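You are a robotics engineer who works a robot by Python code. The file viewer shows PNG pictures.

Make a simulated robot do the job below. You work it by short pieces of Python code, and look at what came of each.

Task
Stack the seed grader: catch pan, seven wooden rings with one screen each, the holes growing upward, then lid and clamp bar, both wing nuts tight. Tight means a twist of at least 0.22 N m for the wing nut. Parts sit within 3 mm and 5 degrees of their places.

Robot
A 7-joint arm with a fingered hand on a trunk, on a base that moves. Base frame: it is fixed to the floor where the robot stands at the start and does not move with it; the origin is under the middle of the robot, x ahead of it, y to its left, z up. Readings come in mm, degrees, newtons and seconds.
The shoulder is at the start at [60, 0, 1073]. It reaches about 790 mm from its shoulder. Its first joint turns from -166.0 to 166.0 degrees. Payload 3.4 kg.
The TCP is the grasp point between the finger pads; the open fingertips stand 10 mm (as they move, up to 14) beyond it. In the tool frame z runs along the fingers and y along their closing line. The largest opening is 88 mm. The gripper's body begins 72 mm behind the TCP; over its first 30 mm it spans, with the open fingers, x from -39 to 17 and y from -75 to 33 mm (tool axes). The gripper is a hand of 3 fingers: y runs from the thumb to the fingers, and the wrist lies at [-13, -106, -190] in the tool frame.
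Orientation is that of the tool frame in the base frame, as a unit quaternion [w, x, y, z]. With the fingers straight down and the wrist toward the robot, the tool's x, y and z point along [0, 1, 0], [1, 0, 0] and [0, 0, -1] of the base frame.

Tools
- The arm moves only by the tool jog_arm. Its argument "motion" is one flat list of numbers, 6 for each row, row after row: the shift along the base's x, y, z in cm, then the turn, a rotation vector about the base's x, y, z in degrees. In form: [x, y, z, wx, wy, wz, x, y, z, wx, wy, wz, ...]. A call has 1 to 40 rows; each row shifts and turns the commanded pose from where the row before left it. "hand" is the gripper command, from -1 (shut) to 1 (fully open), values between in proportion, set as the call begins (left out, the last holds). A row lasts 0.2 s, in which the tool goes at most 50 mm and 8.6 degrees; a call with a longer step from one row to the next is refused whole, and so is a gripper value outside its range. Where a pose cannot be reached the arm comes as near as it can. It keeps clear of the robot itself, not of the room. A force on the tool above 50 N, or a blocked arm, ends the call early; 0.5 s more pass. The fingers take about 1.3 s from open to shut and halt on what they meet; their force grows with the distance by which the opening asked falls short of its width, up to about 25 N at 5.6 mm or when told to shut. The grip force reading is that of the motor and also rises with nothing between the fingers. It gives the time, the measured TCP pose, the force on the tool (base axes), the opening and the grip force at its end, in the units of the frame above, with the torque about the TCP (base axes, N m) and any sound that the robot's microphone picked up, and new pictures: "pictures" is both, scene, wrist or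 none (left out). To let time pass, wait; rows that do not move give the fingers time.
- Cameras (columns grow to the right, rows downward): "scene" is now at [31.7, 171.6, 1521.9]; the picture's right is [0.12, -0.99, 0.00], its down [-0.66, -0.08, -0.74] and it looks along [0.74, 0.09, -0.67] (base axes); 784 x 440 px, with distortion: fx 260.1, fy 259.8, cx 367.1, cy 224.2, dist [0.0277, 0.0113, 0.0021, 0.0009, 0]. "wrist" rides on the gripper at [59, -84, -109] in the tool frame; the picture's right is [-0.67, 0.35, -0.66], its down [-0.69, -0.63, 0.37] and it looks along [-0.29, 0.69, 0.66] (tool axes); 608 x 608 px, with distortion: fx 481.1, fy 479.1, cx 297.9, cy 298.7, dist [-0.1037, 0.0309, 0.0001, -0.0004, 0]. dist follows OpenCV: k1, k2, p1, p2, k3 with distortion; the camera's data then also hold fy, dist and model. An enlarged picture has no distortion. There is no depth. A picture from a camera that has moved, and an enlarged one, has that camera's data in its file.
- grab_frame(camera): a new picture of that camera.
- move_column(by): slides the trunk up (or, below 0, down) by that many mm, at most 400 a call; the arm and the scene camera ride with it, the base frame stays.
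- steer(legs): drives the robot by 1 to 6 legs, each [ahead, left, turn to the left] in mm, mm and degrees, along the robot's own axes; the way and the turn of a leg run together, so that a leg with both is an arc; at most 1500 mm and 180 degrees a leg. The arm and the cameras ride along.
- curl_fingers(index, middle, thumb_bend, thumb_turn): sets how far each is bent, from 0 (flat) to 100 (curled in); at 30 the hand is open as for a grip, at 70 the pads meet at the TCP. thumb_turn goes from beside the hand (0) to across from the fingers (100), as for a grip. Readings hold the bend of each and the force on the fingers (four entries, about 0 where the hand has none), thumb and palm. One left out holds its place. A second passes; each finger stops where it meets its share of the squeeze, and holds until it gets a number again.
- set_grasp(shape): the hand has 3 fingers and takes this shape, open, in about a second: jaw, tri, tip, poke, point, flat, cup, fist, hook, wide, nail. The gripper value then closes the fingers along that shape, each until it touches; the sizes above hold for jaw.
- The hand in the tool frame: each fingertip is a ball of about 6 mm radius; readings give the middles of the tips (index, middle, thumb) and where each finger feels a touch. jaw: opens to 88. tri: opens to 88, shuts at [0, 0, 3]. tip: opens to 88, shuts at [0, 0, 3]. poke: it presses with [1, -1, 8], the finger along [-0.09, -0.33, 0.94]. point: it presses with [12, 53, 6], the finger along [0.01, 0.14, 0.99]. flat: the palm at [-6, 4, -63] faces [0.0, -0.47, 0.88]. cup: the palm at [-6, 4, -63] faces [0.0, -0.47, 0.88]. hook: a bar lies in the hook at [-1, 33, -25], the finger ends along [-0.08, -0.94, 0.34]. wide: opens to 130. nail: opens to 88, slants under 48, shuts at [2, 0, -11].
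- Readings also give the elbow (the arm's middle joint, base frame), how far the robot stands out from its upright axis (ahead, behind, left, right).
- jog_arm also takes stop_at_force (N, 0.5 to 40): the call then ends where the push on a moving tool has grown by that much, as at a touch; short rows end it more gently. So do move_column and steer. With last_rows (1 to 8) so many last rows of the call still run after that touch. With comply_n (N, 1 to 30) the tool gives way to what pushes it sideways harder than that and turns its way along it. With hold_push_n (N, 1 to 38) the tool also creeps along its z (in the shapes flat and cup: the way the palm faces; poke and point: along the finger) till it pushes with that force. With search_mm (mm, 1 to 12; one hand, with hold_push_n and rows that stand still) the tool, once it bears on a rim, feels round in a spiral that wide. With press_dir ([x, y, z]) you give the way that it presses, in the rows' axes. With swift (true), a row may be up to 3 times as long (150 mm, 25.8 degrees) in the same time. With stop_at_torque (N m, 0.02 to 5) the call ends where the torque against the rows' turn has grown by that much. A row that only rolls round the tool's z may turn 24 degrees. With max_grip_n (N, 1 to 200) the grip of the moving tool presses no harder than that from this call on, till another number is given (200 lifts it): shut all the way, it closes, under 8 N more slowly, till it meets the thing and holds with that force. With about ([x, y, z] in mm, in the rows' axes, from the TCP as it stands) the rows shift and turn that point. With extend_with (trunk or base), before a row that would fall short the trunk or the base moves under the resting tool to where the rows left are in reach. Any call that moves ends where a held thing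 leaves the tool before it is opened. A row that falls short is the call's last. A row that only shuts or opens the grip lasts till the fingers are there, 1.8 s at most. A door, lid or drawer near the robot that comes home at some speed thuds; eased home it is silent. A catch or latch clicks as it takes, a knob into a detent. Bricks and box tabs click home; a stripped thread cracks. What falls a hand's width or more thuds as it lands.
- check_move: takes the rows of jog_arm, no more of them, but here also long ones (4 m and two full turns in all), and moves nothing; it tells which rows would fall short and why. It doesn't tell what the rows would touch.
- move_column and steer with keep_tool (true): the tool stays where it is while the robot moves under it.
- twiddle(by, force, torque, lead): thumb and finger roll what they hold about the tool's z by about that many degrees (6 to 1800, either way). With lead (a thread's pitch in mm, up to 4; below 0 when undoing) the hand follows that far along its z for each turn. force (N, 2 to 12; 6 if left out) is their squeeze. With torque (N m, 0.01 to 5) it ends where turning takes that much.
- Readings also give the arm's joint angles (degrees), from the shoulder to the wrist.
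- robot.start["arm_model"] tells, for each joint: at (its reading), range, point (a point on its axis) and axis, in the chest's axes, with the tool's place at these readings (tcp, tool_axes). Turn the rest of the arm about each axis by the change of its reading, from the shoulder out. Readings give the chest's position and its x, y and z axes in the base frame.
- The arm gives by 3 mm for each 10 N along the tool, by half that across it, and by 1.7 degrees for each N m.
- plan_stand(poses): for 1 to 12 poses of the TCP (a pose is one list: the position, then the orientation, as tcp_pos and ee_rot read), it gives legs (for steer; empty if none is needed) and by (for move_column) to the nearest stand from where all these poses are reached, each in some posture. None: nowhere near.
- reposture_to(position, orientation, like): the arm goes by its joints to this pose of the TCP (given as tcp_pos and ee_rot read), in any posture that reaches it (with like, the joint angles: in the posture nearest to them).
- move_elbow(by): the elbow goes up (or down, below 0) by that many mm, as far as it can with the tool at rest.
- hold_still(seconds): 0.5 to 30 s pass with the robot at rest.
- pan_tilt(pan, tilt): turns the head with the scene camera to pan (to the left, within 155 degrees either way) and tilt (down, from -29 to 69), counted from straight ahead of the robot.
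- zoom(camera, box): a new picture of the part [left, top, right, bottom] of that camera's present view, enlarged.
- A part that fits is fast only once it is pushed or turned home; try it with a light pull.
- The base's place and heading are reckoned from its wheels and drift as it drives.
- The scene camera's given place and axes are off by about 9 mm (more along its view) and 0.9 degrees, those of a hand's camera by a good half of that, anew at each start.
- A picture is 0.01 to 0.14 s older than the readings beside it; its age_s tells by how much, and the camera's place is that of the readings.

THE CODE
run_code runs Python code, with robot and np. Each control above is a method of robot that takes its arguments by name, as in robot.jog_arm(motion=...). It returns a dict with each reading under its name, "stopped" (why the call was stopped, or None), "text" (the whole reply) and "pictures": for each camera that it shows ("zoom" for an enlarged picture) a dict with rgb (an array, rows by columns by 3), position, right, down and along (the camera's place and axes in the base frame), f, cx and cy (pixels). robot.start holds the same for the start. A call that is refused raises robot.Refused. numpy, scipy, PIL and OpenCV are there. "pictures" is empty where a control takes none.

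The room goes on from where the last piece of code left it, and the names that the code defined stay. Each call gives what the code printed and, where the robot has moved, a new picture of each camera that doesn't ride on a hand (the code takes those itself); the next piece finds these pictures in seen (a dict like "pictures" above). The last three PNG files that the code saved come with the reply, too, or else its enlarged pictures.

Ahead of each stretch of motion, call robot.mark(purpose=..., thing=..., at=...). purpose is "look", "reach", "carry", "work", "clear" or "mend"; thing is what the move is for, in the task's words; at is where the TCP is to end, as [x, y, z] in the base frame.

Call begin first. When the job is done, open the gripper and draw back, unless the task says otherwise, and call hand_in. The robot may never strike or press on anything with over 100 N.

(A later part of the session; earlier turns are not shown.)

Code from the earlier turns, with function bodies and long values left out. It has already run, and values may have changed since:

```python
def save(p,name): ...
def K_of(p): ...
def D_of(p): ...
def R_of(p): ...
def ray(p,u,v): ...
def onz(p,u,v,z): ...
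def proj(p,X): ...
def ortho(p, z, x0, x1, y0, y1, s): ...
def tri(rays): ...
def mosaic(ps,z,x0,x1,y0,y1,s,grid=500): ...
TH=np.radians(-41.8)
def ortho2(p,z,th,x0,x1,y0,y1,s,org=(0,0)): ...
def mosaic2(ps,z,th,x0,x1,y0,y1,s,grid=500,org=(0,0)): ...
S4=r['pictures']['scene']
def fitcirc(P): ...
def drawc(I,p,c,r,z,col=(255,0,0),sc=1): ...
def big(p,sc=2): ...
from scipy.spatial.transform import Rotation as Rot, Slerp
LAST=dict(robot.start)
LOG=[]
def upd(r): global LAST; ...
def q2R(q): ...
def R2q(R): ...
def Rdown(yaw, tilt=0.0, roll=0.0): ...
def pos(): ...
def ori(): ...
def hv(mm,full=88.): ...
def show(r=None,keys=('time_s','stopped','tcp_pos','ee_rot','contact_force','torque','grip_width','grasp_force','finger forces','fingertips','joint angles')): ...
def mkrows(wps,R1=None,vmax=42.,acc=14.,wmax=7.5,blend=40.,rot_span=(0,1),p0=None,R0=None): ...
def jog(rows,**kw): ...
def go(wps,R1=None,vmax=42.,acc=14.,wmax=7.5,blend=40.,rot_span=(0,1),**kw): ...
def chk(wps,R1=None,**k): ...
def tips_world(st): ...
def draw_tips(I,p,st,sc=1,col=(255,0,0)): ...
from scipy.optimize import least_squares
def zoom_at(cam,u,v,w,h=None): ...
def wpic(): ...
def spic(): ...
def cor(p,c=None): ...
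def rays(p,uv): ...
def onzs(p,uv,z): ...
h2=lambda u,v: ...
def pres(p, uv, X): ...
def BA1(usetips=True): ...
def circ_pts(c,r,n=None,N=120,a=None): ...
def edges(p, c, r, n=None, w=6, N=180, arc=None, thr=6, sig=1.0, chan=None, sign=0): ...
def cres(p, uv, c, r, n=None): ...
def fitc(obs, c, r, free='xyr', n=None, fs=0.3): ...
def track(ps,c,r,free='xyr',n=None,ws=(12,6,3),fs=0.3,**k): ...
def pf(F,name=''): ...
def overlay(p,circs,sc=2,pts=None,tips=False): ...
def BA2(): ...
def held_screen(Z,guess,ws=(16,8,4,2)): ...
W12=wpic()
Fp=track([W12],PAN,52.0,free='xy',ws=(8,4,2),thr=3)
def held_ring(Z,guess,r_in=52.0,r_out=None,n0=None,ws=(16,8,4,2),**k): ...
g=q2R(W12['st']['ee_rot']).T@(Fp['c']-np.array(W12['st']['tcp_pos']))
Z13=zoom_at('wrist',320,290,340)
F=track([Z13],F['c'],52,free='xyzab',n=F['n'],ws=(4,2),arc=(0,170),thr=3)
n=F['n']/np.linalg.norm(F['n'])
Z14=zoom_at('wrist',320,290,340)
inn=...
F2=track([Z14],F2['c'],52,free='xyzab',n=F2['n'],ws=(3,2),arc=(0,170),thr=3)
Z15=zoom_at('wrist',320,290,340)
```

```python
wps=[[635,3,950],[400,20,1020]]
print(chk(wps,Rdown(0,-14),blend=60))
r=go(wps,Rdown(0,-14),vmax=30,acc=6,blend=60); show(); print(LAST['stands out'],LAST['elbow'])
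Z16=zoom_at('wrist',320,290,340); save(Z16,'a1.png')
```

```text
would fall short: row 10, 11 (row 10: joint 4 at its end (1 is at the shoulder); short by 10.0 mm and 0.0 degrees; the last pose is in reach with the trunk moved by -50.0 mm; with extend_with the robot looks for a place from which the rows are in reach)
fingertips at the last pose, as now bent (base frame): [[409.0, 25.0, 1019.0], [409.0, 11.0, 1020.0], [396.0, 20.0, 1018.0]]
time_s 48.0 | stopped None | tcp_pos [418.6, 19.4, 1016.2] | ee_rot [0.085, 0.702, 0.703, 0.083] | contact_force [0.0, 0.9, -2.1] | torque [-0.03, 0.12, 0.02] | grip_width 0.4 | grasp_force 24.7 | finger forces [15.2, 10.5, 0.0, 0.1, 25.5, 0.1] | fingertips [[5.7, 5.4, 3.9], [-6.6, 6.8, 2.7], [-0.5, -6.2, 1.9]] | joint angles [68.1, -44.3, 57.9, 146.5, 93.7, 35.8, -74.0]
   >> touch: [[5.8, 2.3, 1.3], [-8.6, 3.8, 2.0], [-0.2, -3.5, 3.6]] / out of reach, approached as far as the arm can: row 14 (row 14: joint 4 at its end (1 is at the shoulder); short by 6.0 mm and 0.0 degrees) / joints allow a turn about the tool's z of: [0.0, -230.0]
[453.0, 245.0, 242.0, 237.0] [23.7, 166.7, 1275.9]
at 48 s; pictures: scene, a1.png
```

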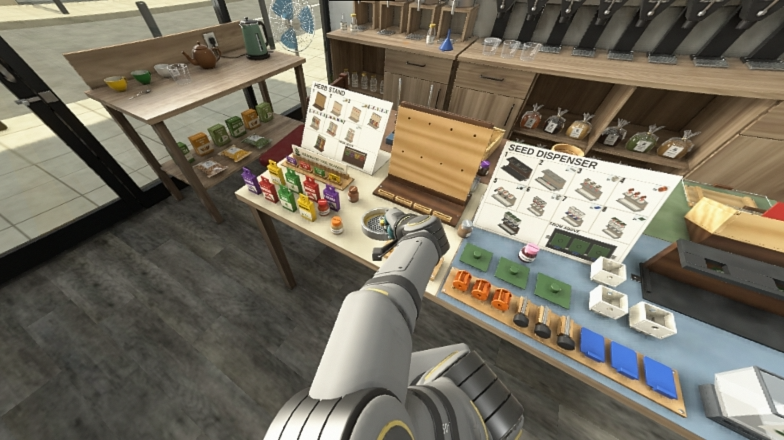

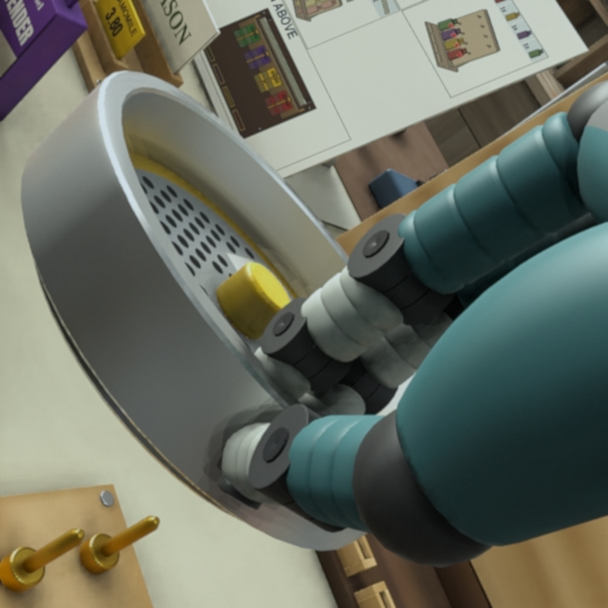

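```python
Rr=np.array([[np.cos(TH),-np.sin(TH)],[np.sin(TH),np.cos(TH)]])   # room -> base
def r2b(x,y): return Rr@np.array([x,y],float)
def b2r(p): return Rr.T@np.asarray(p,float)[:2]
def base(): return np.array(LAST['robot x, y, heading'],float)
def legs_to(wps,cur=None):
    # wps in base frame: (x,y,heading deg)
    cur=base() if cur is None else np.array(cur,float); L=[]
    for w in wps:
        th=np.radians((w[2]-cur[2]+180)%360-180); h=np.radians(cur[2])
        d=np.array([[np.cos(h),np.sin(h)],[-np.sin(h),np.cos(h)]])@(np.array(w[:2])-cur[:2])
        V=np.eye(2) if abs(th)<1e-6 else np.array([[np.sin(th),-(1-np.cos(th))],[1-np.cos(th),np.sin(th)]])/th
        a=np.linalg.solve(V,d); L.append([round(float(a[0]),1),round(float(a[1]),1),round(float(np.degrees(th)),2)]); cur=np.array(w,float)
    return L
def room(x,y,h): return (*r2b(x,y),h+np.degrees(TH))
L=legs_to([room(-110,-450,15),room(-60,-1157,0)]); print(L)
e=r2b(-60+420,-1157+20)
robot.mark(purpose='carry',thing='catch pan',at=[float(e[0]),float(e[1]),1016])
r=upd(robot.steer(legs=L)); show(); print(base(),b2r(base()))
Z17=zoom_at('wrist',320,290,340); save(Z17,'a1.png')
```

```text
[[-313.7, -347.8, -26.8], [-42.8, -709.5, -15.0]]
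time_s 55.3 | stopped None | tcp_pos [-486.2, -1104.2, 1016.6] | ee_rot [0.107, 0.901, 0.418, 0.049] | contact_force [0.7, -0.2, -1.9] | torque [0.07, 0.08, -0.01] | grip_width 0.3 | grasp_force 25.8 | finger forces [15.6, 9.8, 0.0, 0.1, 25.0, 0.1] | fingertips [[5.2, 5.8, 3.2], [-10.1, 5.6, 4.0], [0.5, -7.5, 1.4]] | joint angles [74.9, -52.9, 61.7, 146.5, 97.7, 44.5, -72.8]
   >> touch: [[5.4, 2.9, 2.8], [-9.9, 3.0, 1.0], [0.1, -3.2, 4.1]]
[-817.8 -847.5  -40.3] [  -44.76 -1176.88]
at 55 s; pictures: scene, a1.png
```

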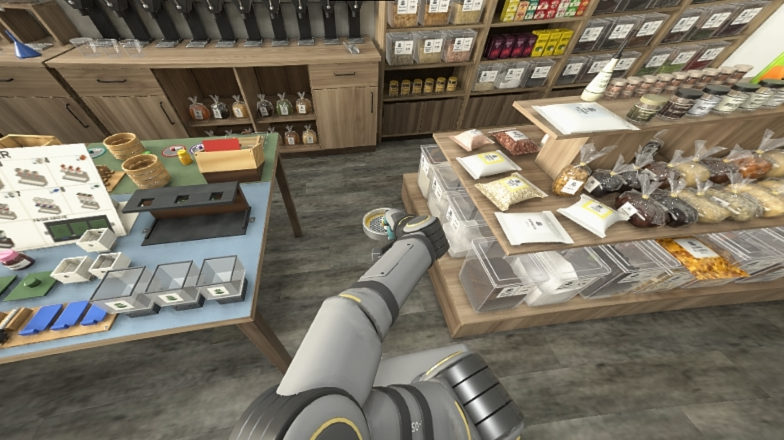

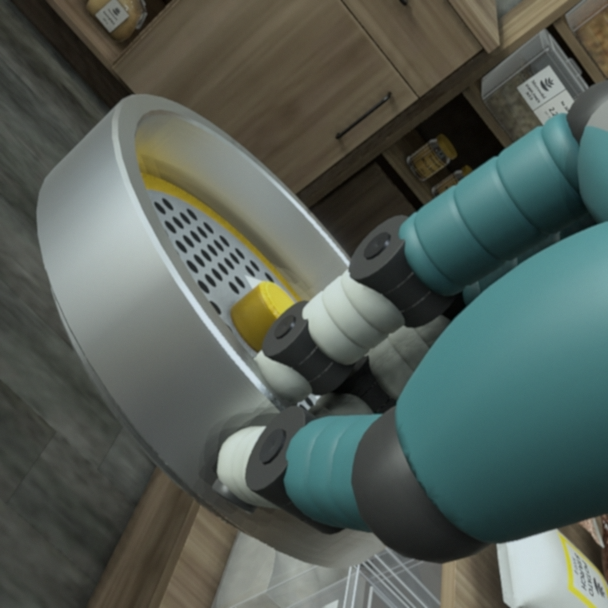

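```python
S5=spic()
def ringpose(Z,pts_by_circle,x0=None,verbose=True,rmid=55.):
    # pose in the tool frame from points on known circles [(r,dz,uv)], wall bound to the pinch
    st=Z['st']; R=q2R(st['ee_rot']); P=np.array(st['tcp_pos']); T=np.array(st['fingertips'])
    mid=(T[:2].mean(0)+T[2])/2; mid=np.array([-1.,-0.5,2.8])*0.6+mid*0.4
    def un(x):
        n=np.array([x[3],x[4],-1.]); return x[:3],n/np.linalg.norm(n)
    def f(x):
        c,n=un(x); out=[]
        for r_,dz,uv in pts_by_circle: out+=list(cres(Z,uv,P+R@(c+n*dz),r_,R@n))
        v=mid-c; out.append((np.linalg.norm(v-n*(v@n))-rmid)*1.0)
        return np.array(out)
    s=least_squares(f,[0,53,15,0,0.4] if x0 is None else x0,loss='soft_l1',f_scale=0.3)
    c,n=un(s.x)
    if verbose: print('c tool',c,'tilt x,y',np.degrees(np.arctan(s.x[3:])),'tips below rim %.1f'%(-(mid-c)@n),'med %.2f'%np.median(np.abs(s.fun)))
    return dict(x=s.x,ct=c,nt=n,c=P+R@c,n=R@n,r=52)
i13=np.array([h2(*u) for u in [(250,235),(262,205),(290,188),(345,200),(420,245),(500,310),(600,405),(690,505),(265,310),(300,400),(360,505),(440,615),(520,705)]])
ringpose(Z13,[(52,0,i13)]); ringpose(Z14,[(52,0,inn)])
big(Z16).save('a1.png'); big(Z17).save('a2.png')
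mosaic2([cor(S5)],0,TH,-500,3200,-2500,500,4,grid=250).save('a3.png')
```

```text
c tool [ 6.34 53.44 16.12] tilt x,y [ 1.08 23.96] tips below rim 9.6 med 0.13
c tool [-1.47 54.17 14.92] tilt x,y [-0.75 22.67] tips below rim 9.9 med 0.10
at 55 s; pictures: a1.png, a2.png, a3.png
```

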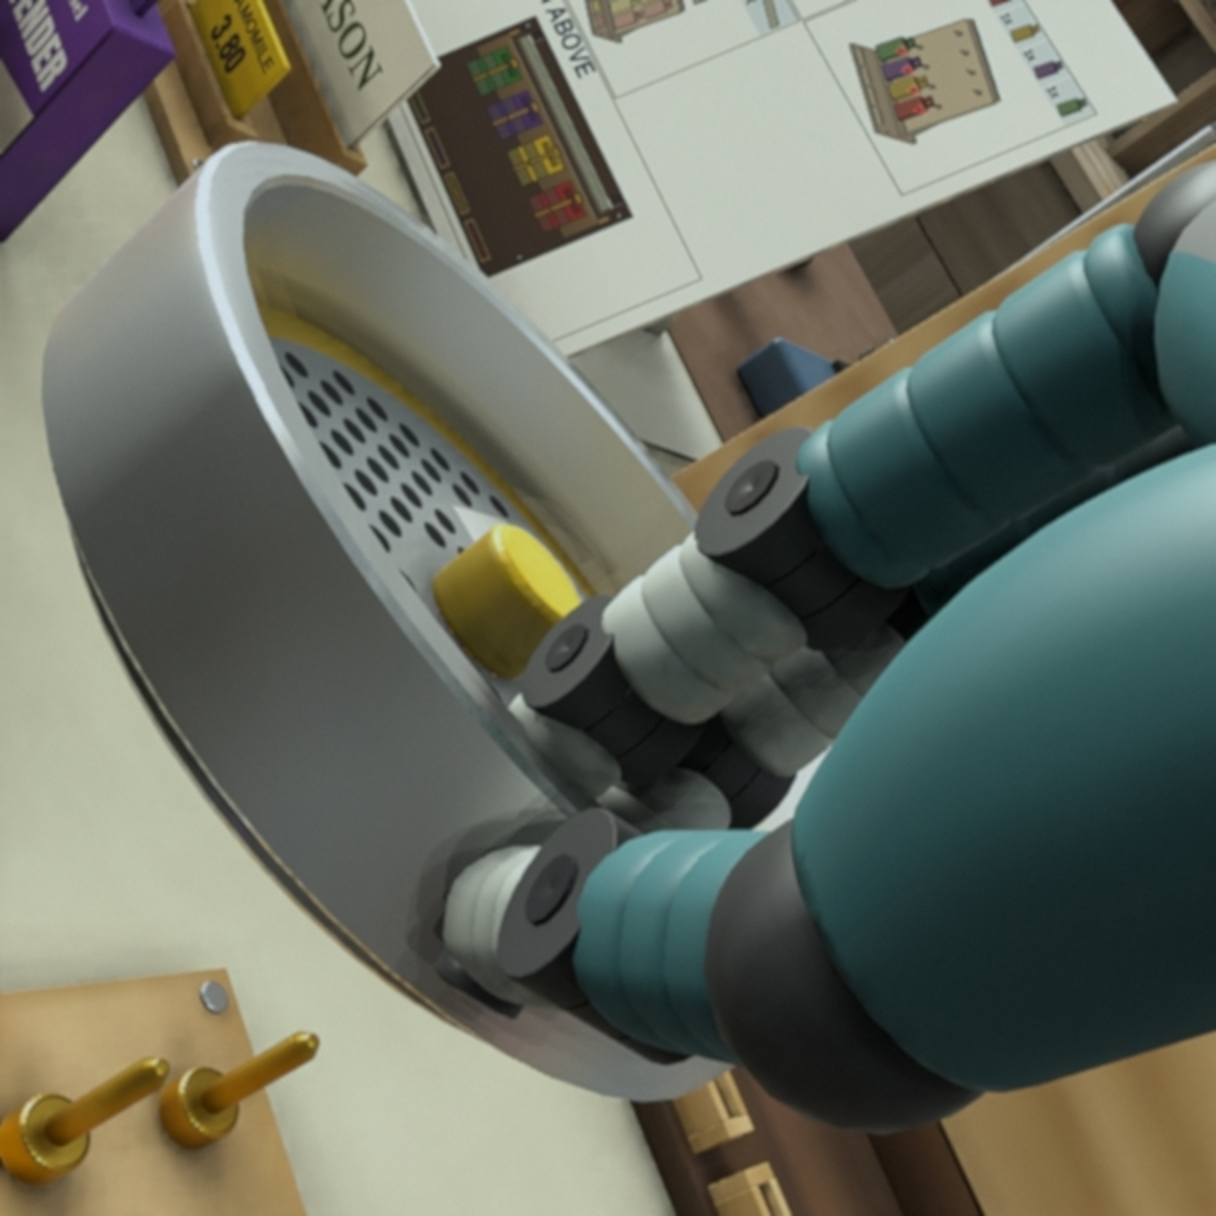

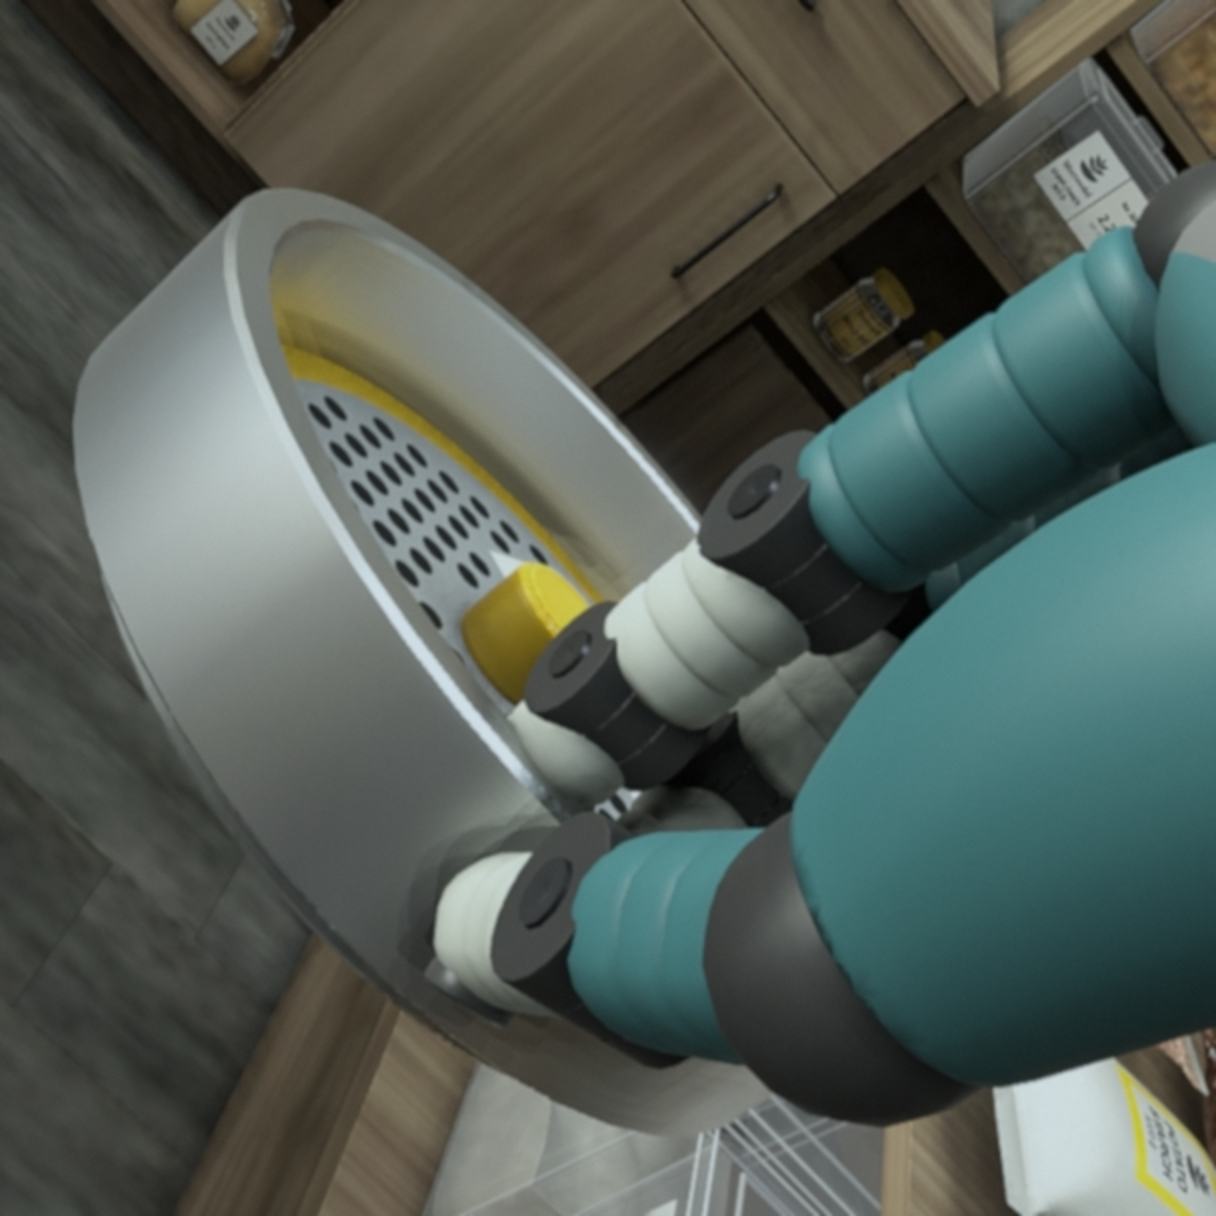

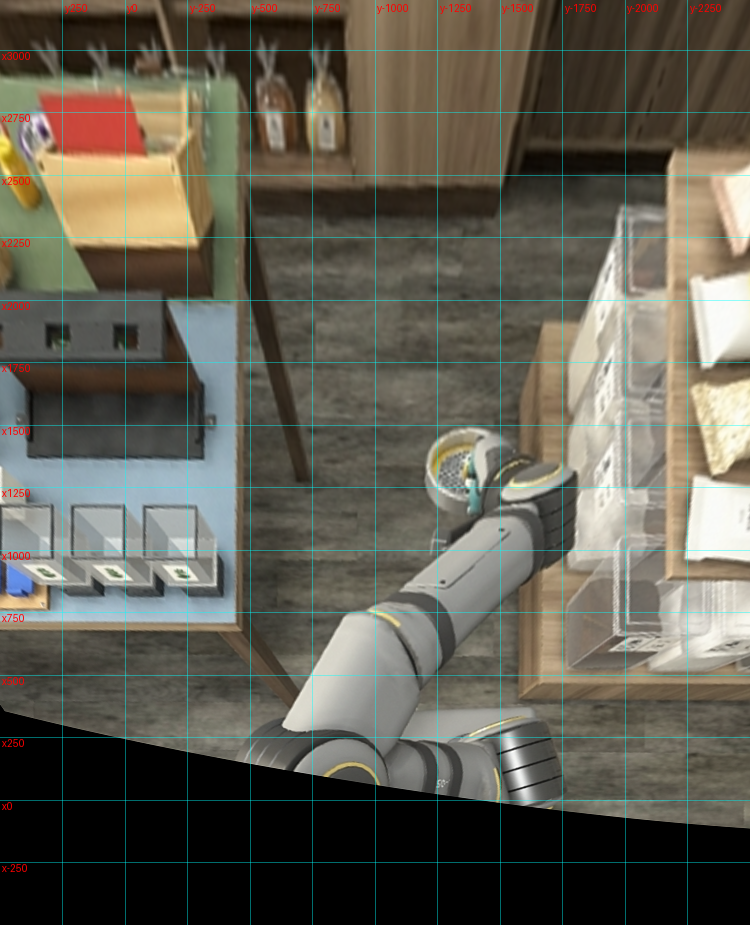

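```python
Zg=zoom_at('scene',170,160,200); big(Zg).save('a1.png')
Zg2=zoom_at('scene',60,150,130); save(Zg2,'a2.png')
for z in (800,850,900,950): print(z,b2r(onz(cor(S5),378,58,z)),b2r(onz(cor(S5),100,62,z)),b2r(onz(cor(S5),279,132,z)),b2r(onz(cor(S5),251,318,z)))
```

```text
800 [ 2488.91 -1513.68] [2572.49  625.39] [1344.67 -760.95] [ 312.38 -756.81]
850 [ 2312.25 -1479.63] [2389.96  509.3 ] [1248.32 -779.74] [ 288.49 -775.89]
900 [ 2135.59 -1445.58] [2207.44  393.21] [1151.97 -798.52] [ 264.6  -794.96]
950 [ 1958.93 -1411.53] [2024.91  277.12] [1055.63 -817.3 ] [ 240.71 -814.04]
at 55 s; pictures: a1.png, a2.png
```

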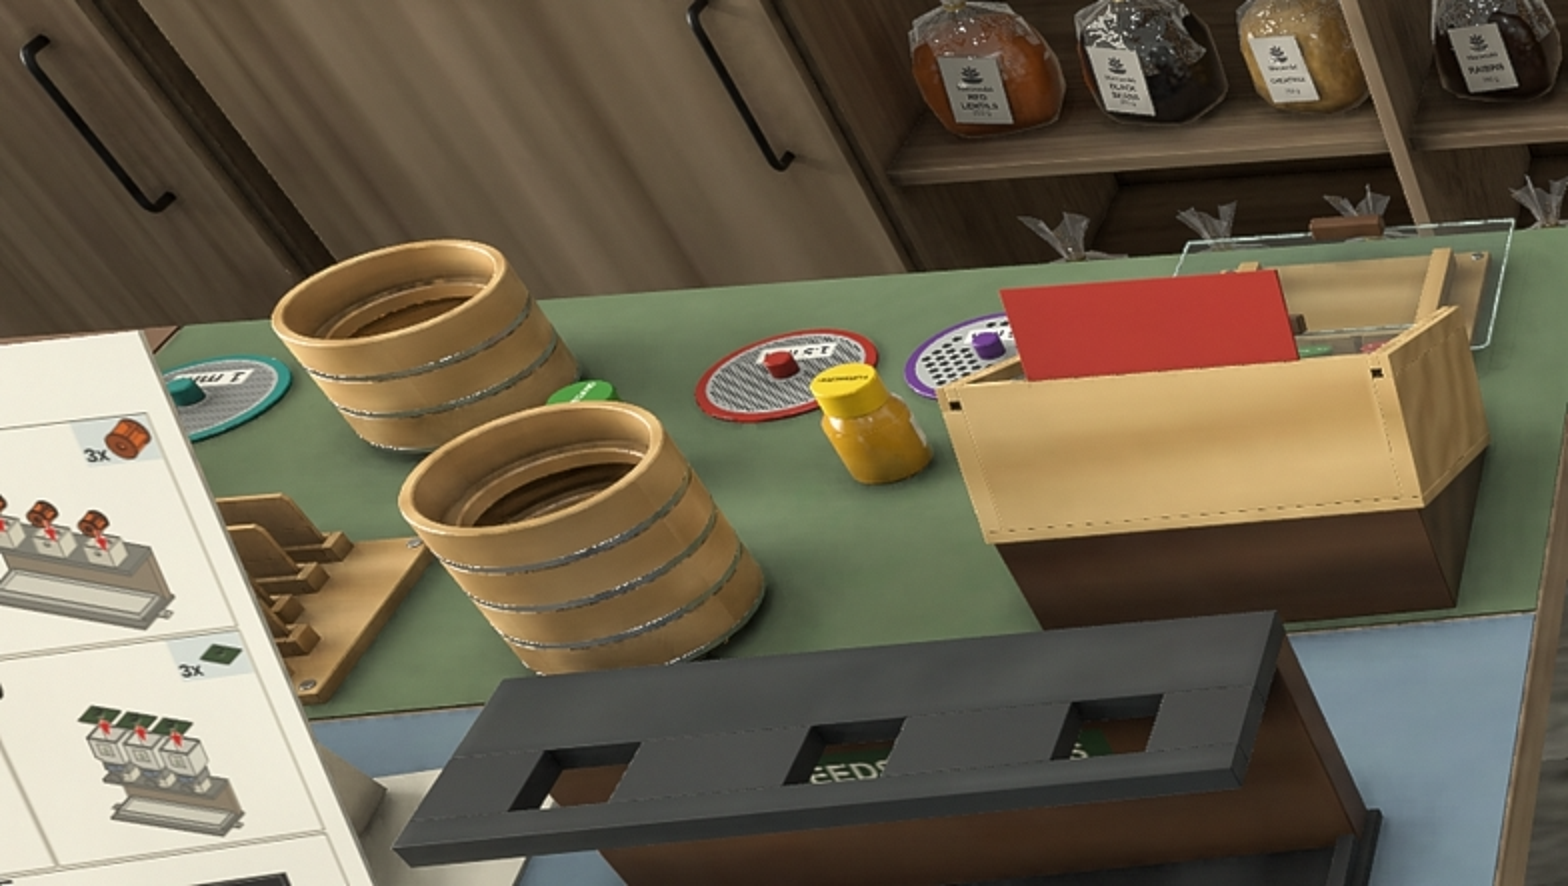

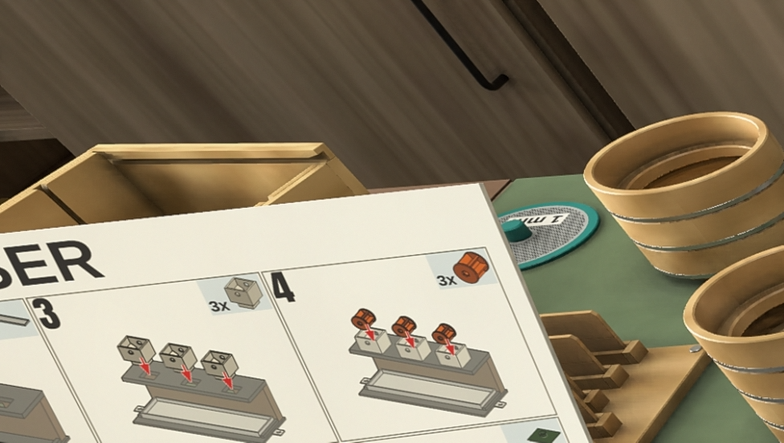

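```python
L=legs_to([room(1300,-1170,0),room(1815,-620,90)]); print(L)
e=r2b(1815-20,-620+420)
robot.mark(purpose='carry',thing='catch pan',at=[float(e[0]),float(e[1]),1016])
r=upd(robot.steer(legs=L)); show(); print(base(),b2r(base()))
r=upd(robot.pan_tilt(pan=48,tilt=42)); S6=spic(); big(S6).save('a2.png')
Z18=zoom_at('wrist',320,290,340); save(Z18,'a1.png')
```

```text
[[1344.8, -10.7, -1.5], [836.4, 27.5, 90.0]]
time_s 66.3 | stopped None | tcp_pos [1256.7, -1417.9, 1015.8] | ee_rot [0.046, 0.383, 0.916, 0.109] | contact_force [-0.1, -0.2, -2.2] | torque [-0.05, 0.04, -0.05] | grip_width 0.8 | grasp_force 24.6 | finger forces [15.5, 10.2, 0.0, 0.0, 25.5, 0.1] | fingertips [[3.9, 4.2, 3.7], [-10.1, 5.6, 4.0], [-1.5, -6.4, 2.0]] | joint angles [74.9, -52.9, 61.7, 146.5, 97.7, 44.5, -72.8]
   >> touch: [[4.0, 2.6, 3.5], [-10.5, 2.4, 0.9], [-1.3, -3.4, 3.3]] / cut short: leg 2
[  970.2 -1726.3    44.1] [1873.9  -640.25]
at 68 s; pictures: scene, a2.png, a1.png
```

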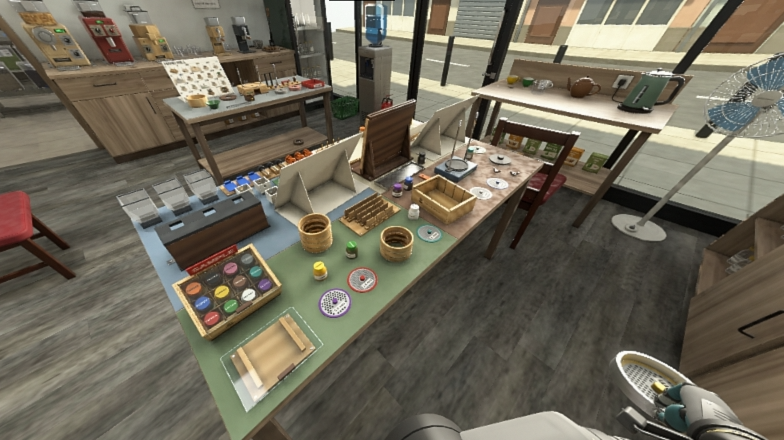

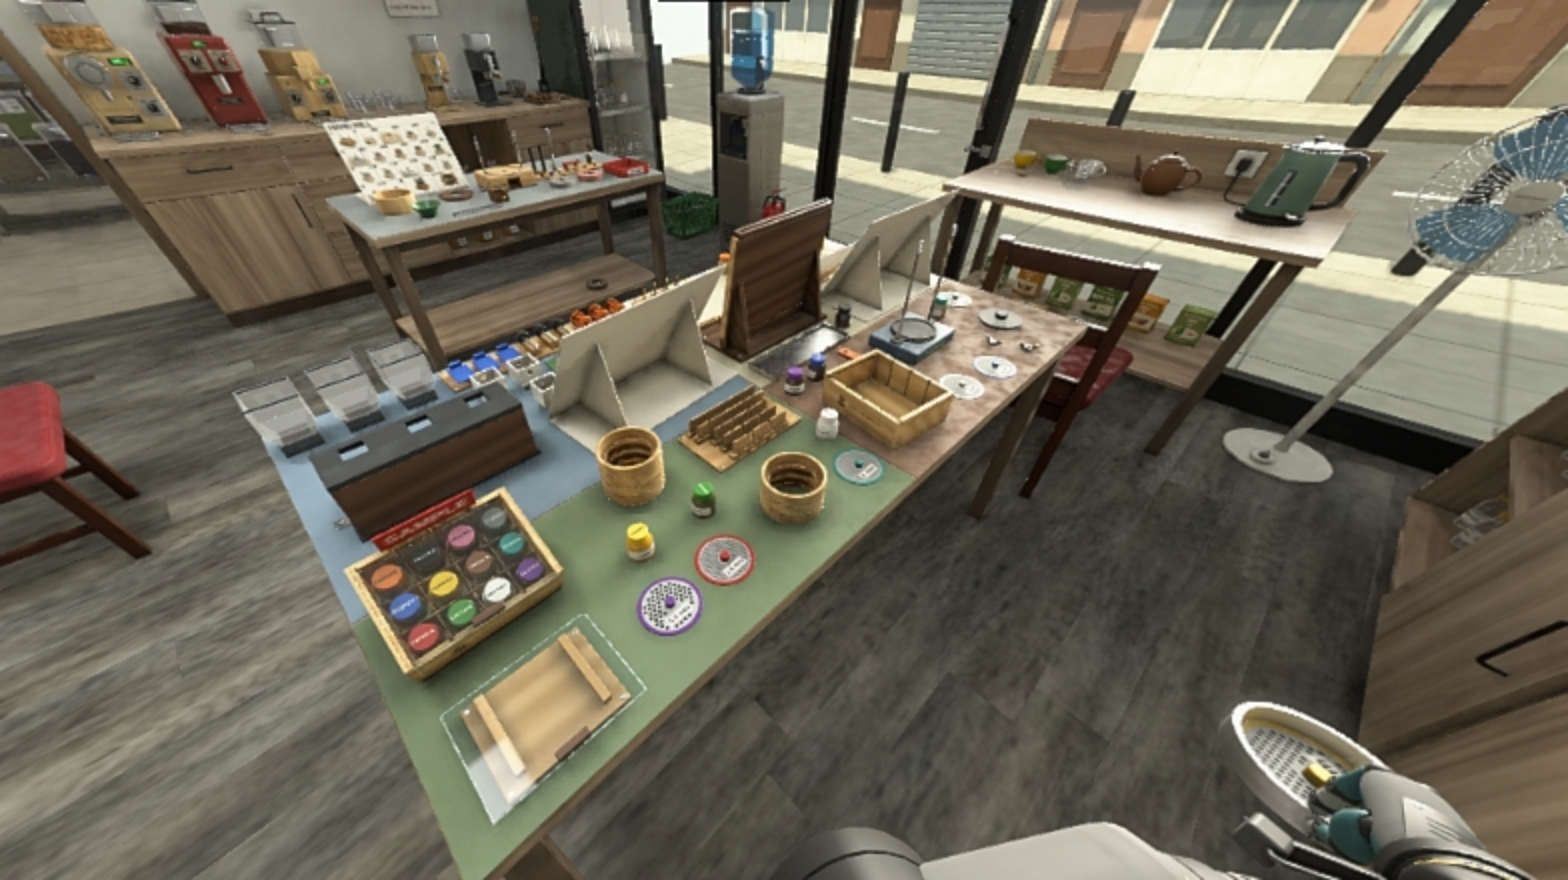

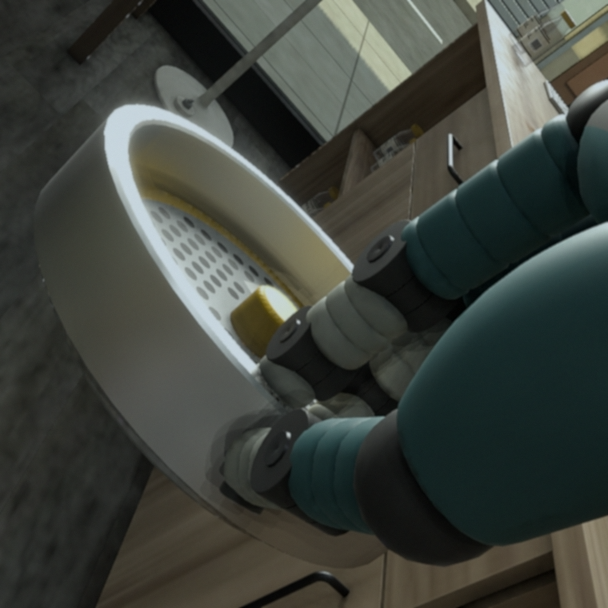

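```python
print(LOG[-2]['text'])
Za=zoom_at('scene',480,165,130); big(Za).save('a1.png')
Zb=zoom_at('scene',365,255,190); big(Zb).save('a2.png')
mosaic2([cor(S6)],801,TH,600,2400,-900,1300,2,grid=250).save('a3.png')
```

```text
time_s: 66.3
tcp_pos: [1256.7, -1417.9, 1015.8]
ee_rot: [0.046, 0.383, 0.916, 0.109]
contact_force: [-0.1, -0.2, -2.2]
torque: [-0.05, 0.04, -0.05]
grip_width: 0.8
grasp_force: 24.6
shape: wide
bend: [70.0, 70.0, 69.0, 100.0]
finger forces: [15.5, 10.2, 0.0, 0.0, 25.5, 0.1]
fingertips: [[3.9, 4.2, 3.7], [-10.1, 5.6, 4.0], [-1.5, -6.4, 2.0]]
touch: [[4.0, 2.6, 3.5], [-10.5, 2.4, 0.9], [-1.3, -3.4, 3.3]]
joint angles: [74.9, -52.9, 61.7, 146.5, 97.7, 44.5, -72.8]
elbow: [856.7, -1555.8, 1243.4]
trunk travel left (down, up): [-548.0, 42.0]
robot x, y, heading: [970.2, -1726.3, 44.1]
stands out: [453.0, 271.0, 281.0, 264.0]
chest position: [968.8, -1723.7, 1073.9]
chest axes: [[0.7152, 0.6989, 0.0007], [-0.6989, 0.7152, -0.0008], [-0.0011, 0.0001, 1.0]]
head pan, tilt: [-10.1, 48.1]
cut short: leg 2
at 68 s; pictures: a1.png, a2.png, a3.png
```

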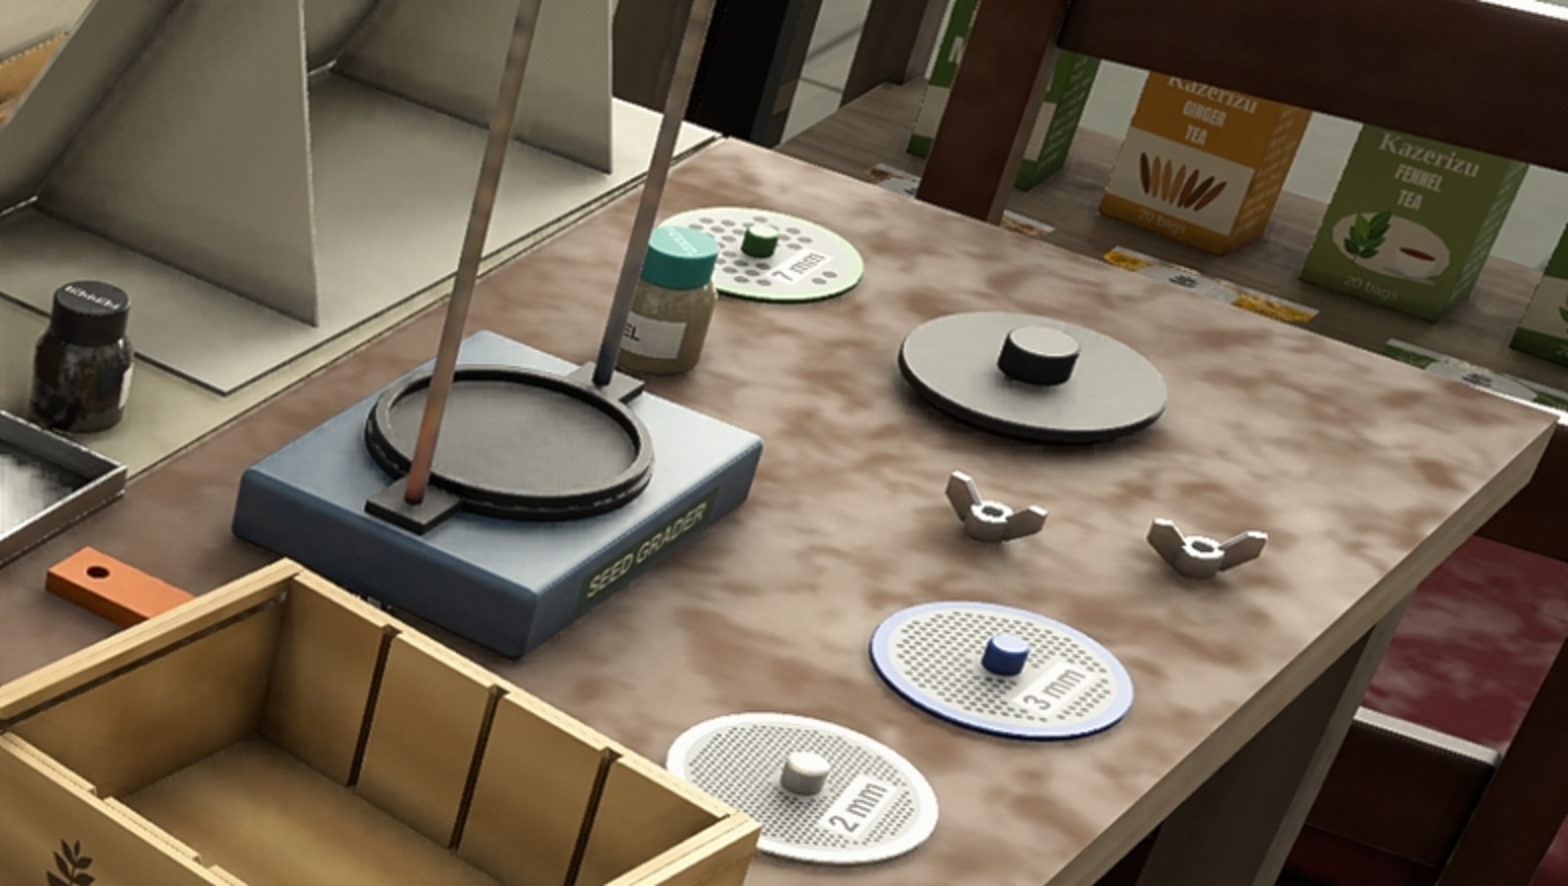

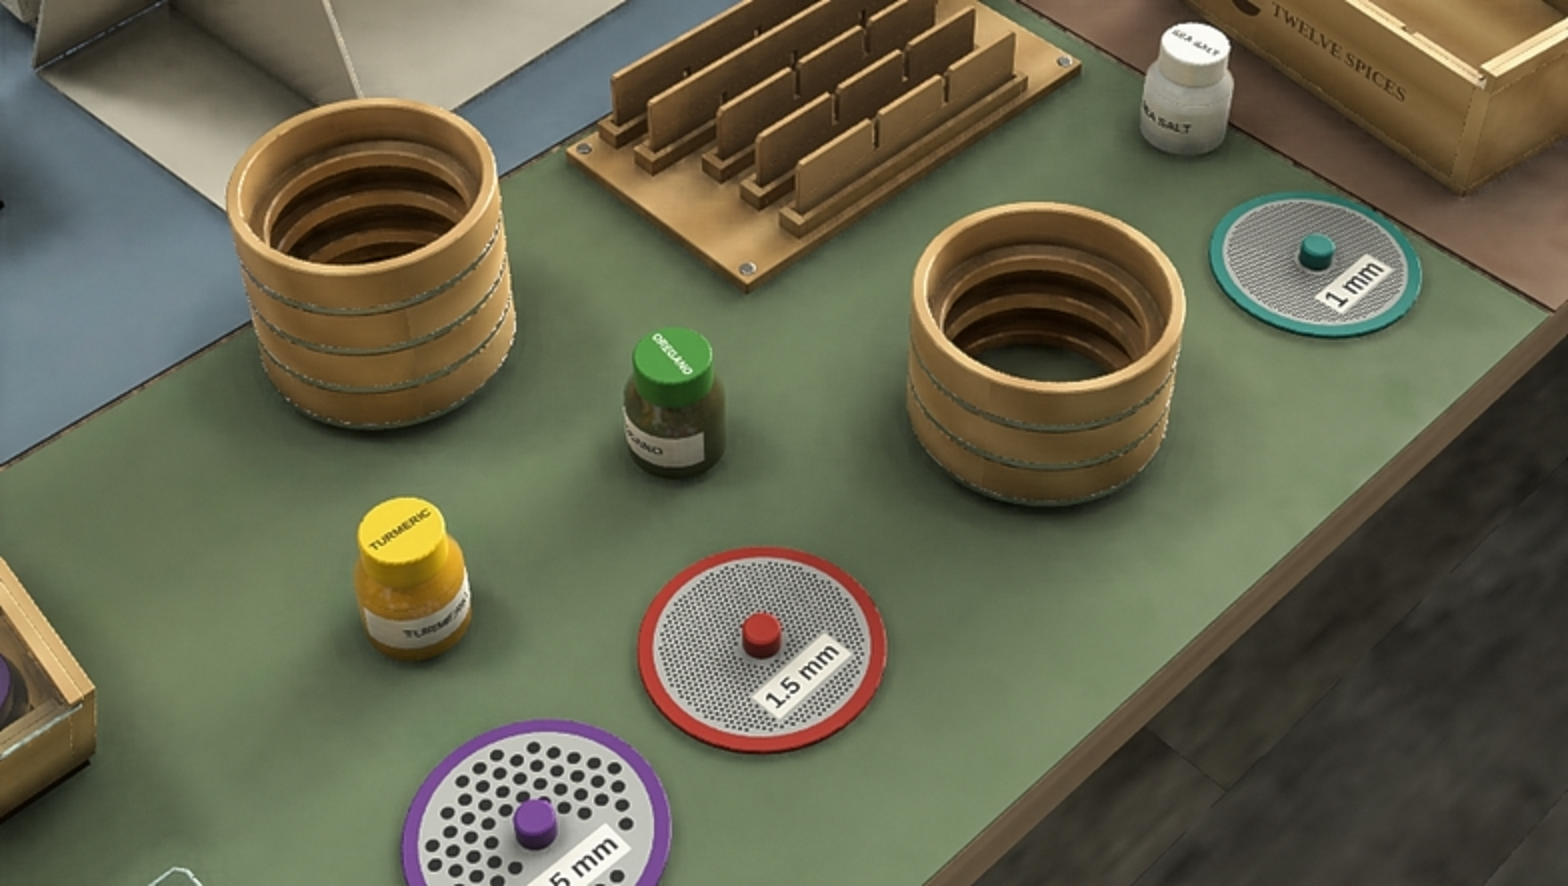

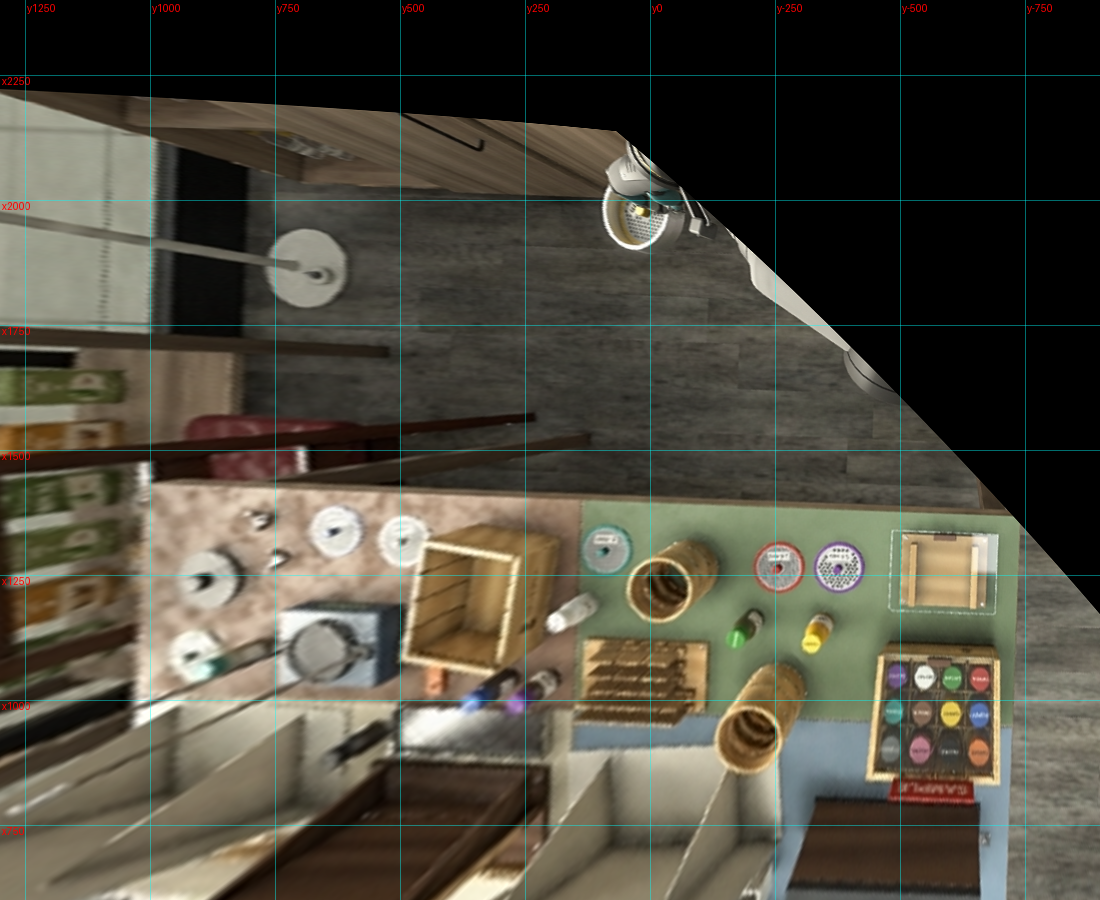

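```python
AM=robot.start['arm_model']
A_at=np.array(AM['at']); A_pt=np.array(AM['point'],float); A_ax=np.array(AM['axis'],float); A_ax/=np.linalg.norm(A_ax,axis=1)[:,None]
A_rng=np.array(AM['range']); A_tcp=np.array(AM['tcp'],float); A_R=np.array(AM['tool_axes'],float).T
def rodr(a,t):
    K=np.array([[0,-a[2],a[1]],[a[2],0,-a[0]],[-a[1],a[0],0]]); return np.eye(3)+np.sin(t)*K+(1-np.cos(t))*K@K
def fk(q,full=False):
    R=np.eye(3); t=np.zeros(3); pts=[];axs=[]
    for i in range(7):
        pts.append(R@A_pt[i]+t); axs.append(R@A_ax[i])
        Ri=rodr(A_ax[i],np.radians(q[i]-A_at[i])); t=R@(A_pt[i]-Ri@A_pt[i])+t; R=R@Ri
    p=R@A_tcp+t
    return (p,R@A_R,np.array(pts),np.array(axs)) if full else (p,R@A_R)
def chest(st=None):
    st=st or LAST; return np.array(st['chest position'],float),np.array(st['chest axes'],float).T
for st in LOG[::4]:
    c,Rc=chest(st); p,R=fk(st['joint angles']); print(c+Rc@p-np.array(st['tcp_pos']),np.degrees(np.linalg.norm(Rot.from_matrix((Rc@R).T@q2R(st['ee_rot'])).as_rotvec())).round(1),end=' ; ')
def ik(p,R,q0,it=80):
    q=np.array(q0,float); mid=A_rng.mean(1); half=(A_rng[:,1]-A_rng[:,0])/2
    for k in range(it):
        pp,RR,pts,axs=fk(q,True)
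        e=np.r_[p-pp,200*Rot.from_matrix(R@RR.T).as_rotvec()]
        J=np.r_[np.cross(axs,pp-pts).T,200*axs.T]*np.pi/180
        Ji=J.T@np.linalg.inv(J@J.T+0.05*np.eye(6))
        u=(q-mid)/half; g=-u**7*8
        dq=Ji@e+((np.eye(7)-Ji@J)@g if k<it-15 else 0)
        m=np.abs(dq).max(); dq*=min(1,12/(m+1e-9))
        q=np.clip(q+dq,A_rng[:,0],A_rng[:,1])
    pp,RR=fk(q); err=np.linalg.norm(np.r_[p-pp,200*Rot.from_matrix(R@RR.T).as_rotvec()])
    return q,err,np.minimum(q-A_rng[:,0],A_rng[:,1]-q).min()
Q0=[140,-65,115,85,95,40,-60]; Q1=[83,-52,102,74,31,58,32]
print()
for z in (815-1073,1000-1073):
    print('z',z,' rows: ahead; columns: left 700..-500 ; margin deg, yaw = 0 or toward target')
    for mode in (0,1):
        for x in (300,400,500,600,700):
            row=[]
            for y in range(700,-501,-100):
                yaw=mode*np.degrees(np.arctan2(y,x-60)); best=-1
                for q0 in (Q0,Q1):
                    q,e,m=ik(np.array([x,y,z]),Rdown(yaw),q0,50)
                    if e<2: best=max(best,m)
                row.append('%3d'%best if best>=0 else '  .')
            print(mode,x,' '.join(row))
```

```text
[-1.01 -0.46  0.96] 0.2 ; [-0.38 -1.71 -0.21] 0.1 ; [ 1.86 -1.17  0.02] 0.1 ; [1.6  0.5  0.01] 0.2 ; [ 2.3  -1.16  0.43] 0.2 ; [-0.01  0.05 -0.84] 0.1 ; 
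z -258  rows: ahead; columns: left 700..-500 ; margin deg, yaw = 0 or toward target
0 300   .   .   7  16  21   1   .   .   .   5  23  14  42
0 400   .   .   2  13  23  17   5   2   7  20  39  50  32
0 500   .   .   .   7  16  19  21  21  19   4   .   .   .
0 600   .   .   .   .   6  13  15  17  11   .   .   .   .
0 700   .   .   .   .   .   .   1   2   .   .   .   .   .
1 300   .   3  17  22  12   .   .   .   .   .  11  31  56
1 400   .   .  10  17  23  14   5   2   5  14   1   .   .
1 500   .   .   .  11  16  20  21  21  22  12   .   .   .
1 600   .   .   .   .   7  12  16  17  13   2   .   .   .
1 700   .   .   .   .   .   .   1   2   .   .   .   .   .
z -73  rows: ahead; columns: left 700..-500 ; margin deg, yaw = 0 or toward target
0 300   .   .  20  31  24   5   .   .   .   9  29  46  35
0 400   .   .  15  28  37  20   9   6  11  24  42  58  19
0 500   .   .   .  21  32  41  31  28  32  44  62  51   .
0 600   .   .   .   .  20  29  35  31  18   .   .   .   .
0 700   .   .   .   .   .   7  15  10   .   .   .   .   .
1 300   .  17  33  35  16   1   .   .   .   0  15  34  59
1 400   .   .  26  35  32  18   9   6   9  17  31  50  66
1 500   .   .  10  28  34  39  31  28  31  22   2   .  26
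1 600   .   .   .   .  23  31  35  31  22   6   .   .   .
1 700   .   .   .   .   .   7  15  10   .   .   .   .   .
at 68 s; pictures: none, as the robot has not moved
```

```python
for z in (200,300,400,600,800,900): print(z,onz(cor(S4),340,368,z),onz(cor(S4),468,343,z))
c6=cor(S6)
e0=onz(c6,470/2,878/2,801); e1=onz(cor(Za),*h2(1560,418),801); e2=onz(cor(Zb),*h2(1553,311),801); e3=onz(cor(Zb),*h2(922,885),801)
print(b2r(e0),b2r(e3),b2r(e2),b2r(e1))
U=(e1-e3)[:2]; U/=np.linalg.norm(U); Wd=np.array([-U[1],U[0]])
TF=dict(o=e2[:2].copy(),U=U,W=Wd)     # origin: table edge where the green and brown mats meet
def b2t(p): d=np.asarray(p,float)[:2]-TF['o']; return np.array([d@TF['U'],d@TF['W']])
def t2b(u,w,z=None):
    p=TF['o']+u*TF['U']+w*TF['W']; return p if z is None else np.r_[p,z]
def nyaw(): return np.degrees(np.arctan2(TF['W'][1],TF['W'][0]))
print('normal',nyaw())
items={'grader':(Za,(510,432),838),'rodL':(Za,(415,495),836),'rodR':(Za,(603,380),836),'s7':(Za,(760,233),813),'lid':(Za,(1038,342),822),'nut1':(Za,(992,513),812),'nut2':(Za,(1203,549),812),
's3':(Za,(1006,645),813),'s2':(Za,(806,762),813),'barhole':(Za,(98,572),809),'A':(Zb,(1047,298),878),'B':(Zb,(363,187),902),'s1':(Zb,(1317,245),813),'s15':(Zb,(762,626),813),'s5':(Zb,(535,815),813),
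'boxc1':(Za,(288,562),880),'boxc2':(Za,(757,818),880),'fennel':(Za,(681,243),868)}
IT={k:b2t(onz(cor(p),*h2(*uv),z)) for k,(p,uv,z) in items.items()}
for k,v in IT.items(): print(k,v.round(0))
print('robot',b2t(base()),base()[2]-nyaw())
print('counter foot',b2t(onz(c6,682,352,0)),b2t(onz(c6,700,285,0)))
```

```text
200 [350.84 211.71 200.  ] [ 350.98 -400.4   200.  ]
300 [325.67 206.81 300.  ] [ 325.79 -358.61  300.  ]
400 [300.5 201.9 400. ] [ 300.61 -316.83  400.  ]
600 [250.15 192.08 600.  ] [ 250.25 -233.26  600.  ]
800 [199.81 182.27 800.  ] [ 199.88 -149.69  800.  ]
900 [174.63 177.36 900.  ] [ 174.7  -107.91  900.  ]
[1359.01 -733.12] [1385.77 -292.49] [1401.99  137.44] [1436.35 1005.74]
normal 135.96913005260717
grader [447. 294.]
rodL [375. 294.]
rodR [521. 293.]
s7 [753. 337.]
lid [723. 185.]
nut1 [580. 134.]
nut2 [616.  58.]
s3 [483.  80.]
s2 [347.  95.]
barhole [268. 374.]
A [-228.  124.]
B [-410.  358.]
s1 [-55.  98.]
s15 [-399.  119.]
s5 [-519.  115.]
boxc1 [224. 263.]
boxc2 [200.  55.]
fennel [601. 310.]
robot [-758.87 -501.82] -91.86913005260718
counter foot [ 937.57 -975.37] [1595.66 -998.88]
at 68 s; pictures: none, as the robot has not moved
```

```python
def tab(u,w,h): return (*t2b(u,w),h+nyaw())
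L=legs_to([tab(-30,-480,-88),tab(300,-430,0)]); print(L)
robot.mark(purpose='carry',thing='catch pan',at=[float(x) for x in t2b(280,-10,1016)])
r=upd(robot.steer(legs=L)); show(); print(b2t(base()),base()[2]-nyaw(),LAST['stands out'])
r=upd(robot.pan_tilt(pan=-10,tilt=48)); S7=spic(); 
W19=wpic(); big(W19).save('a1.png')
```

```text
[[729.0, 21.0, 3.87], [293.2, -224.0, 88.0]]
time_s 75.6 | stopped None | tcp_pos [1316.3, -630.0, 1015.9] | ee_rot [-0.047, -0.398, 0.91, 0.109] | contact_force [0.5, -0.5, -1.3] | torque [-0.07, -0.06, 0.03] | grip_width 0.7 | grasp_force 25.3 | finger forces [15.6, 9.6, 0.0, 0.1, 24.9, 0.0] | fingertips [[3.9, 4.2, 3.7], [-10.6, 5.6, 1.9], [0.5, -5.8, 1.6]] | joint angles [74.9, -52.9, 61.7, 146.5, 97.7, 44.5, -72.8]
   >> touch: [[4.8, 3.2, 2.5], [-9.5, 2.2, 0.7], [-0.4, -3.3, 3.2]] / cut short: leg 2
[ 296.59 -408.36] 0.8308699473928414 [454.0, 257.0, 281.0, 277.0]
at 77 s; pictures: scene, a1.png
```

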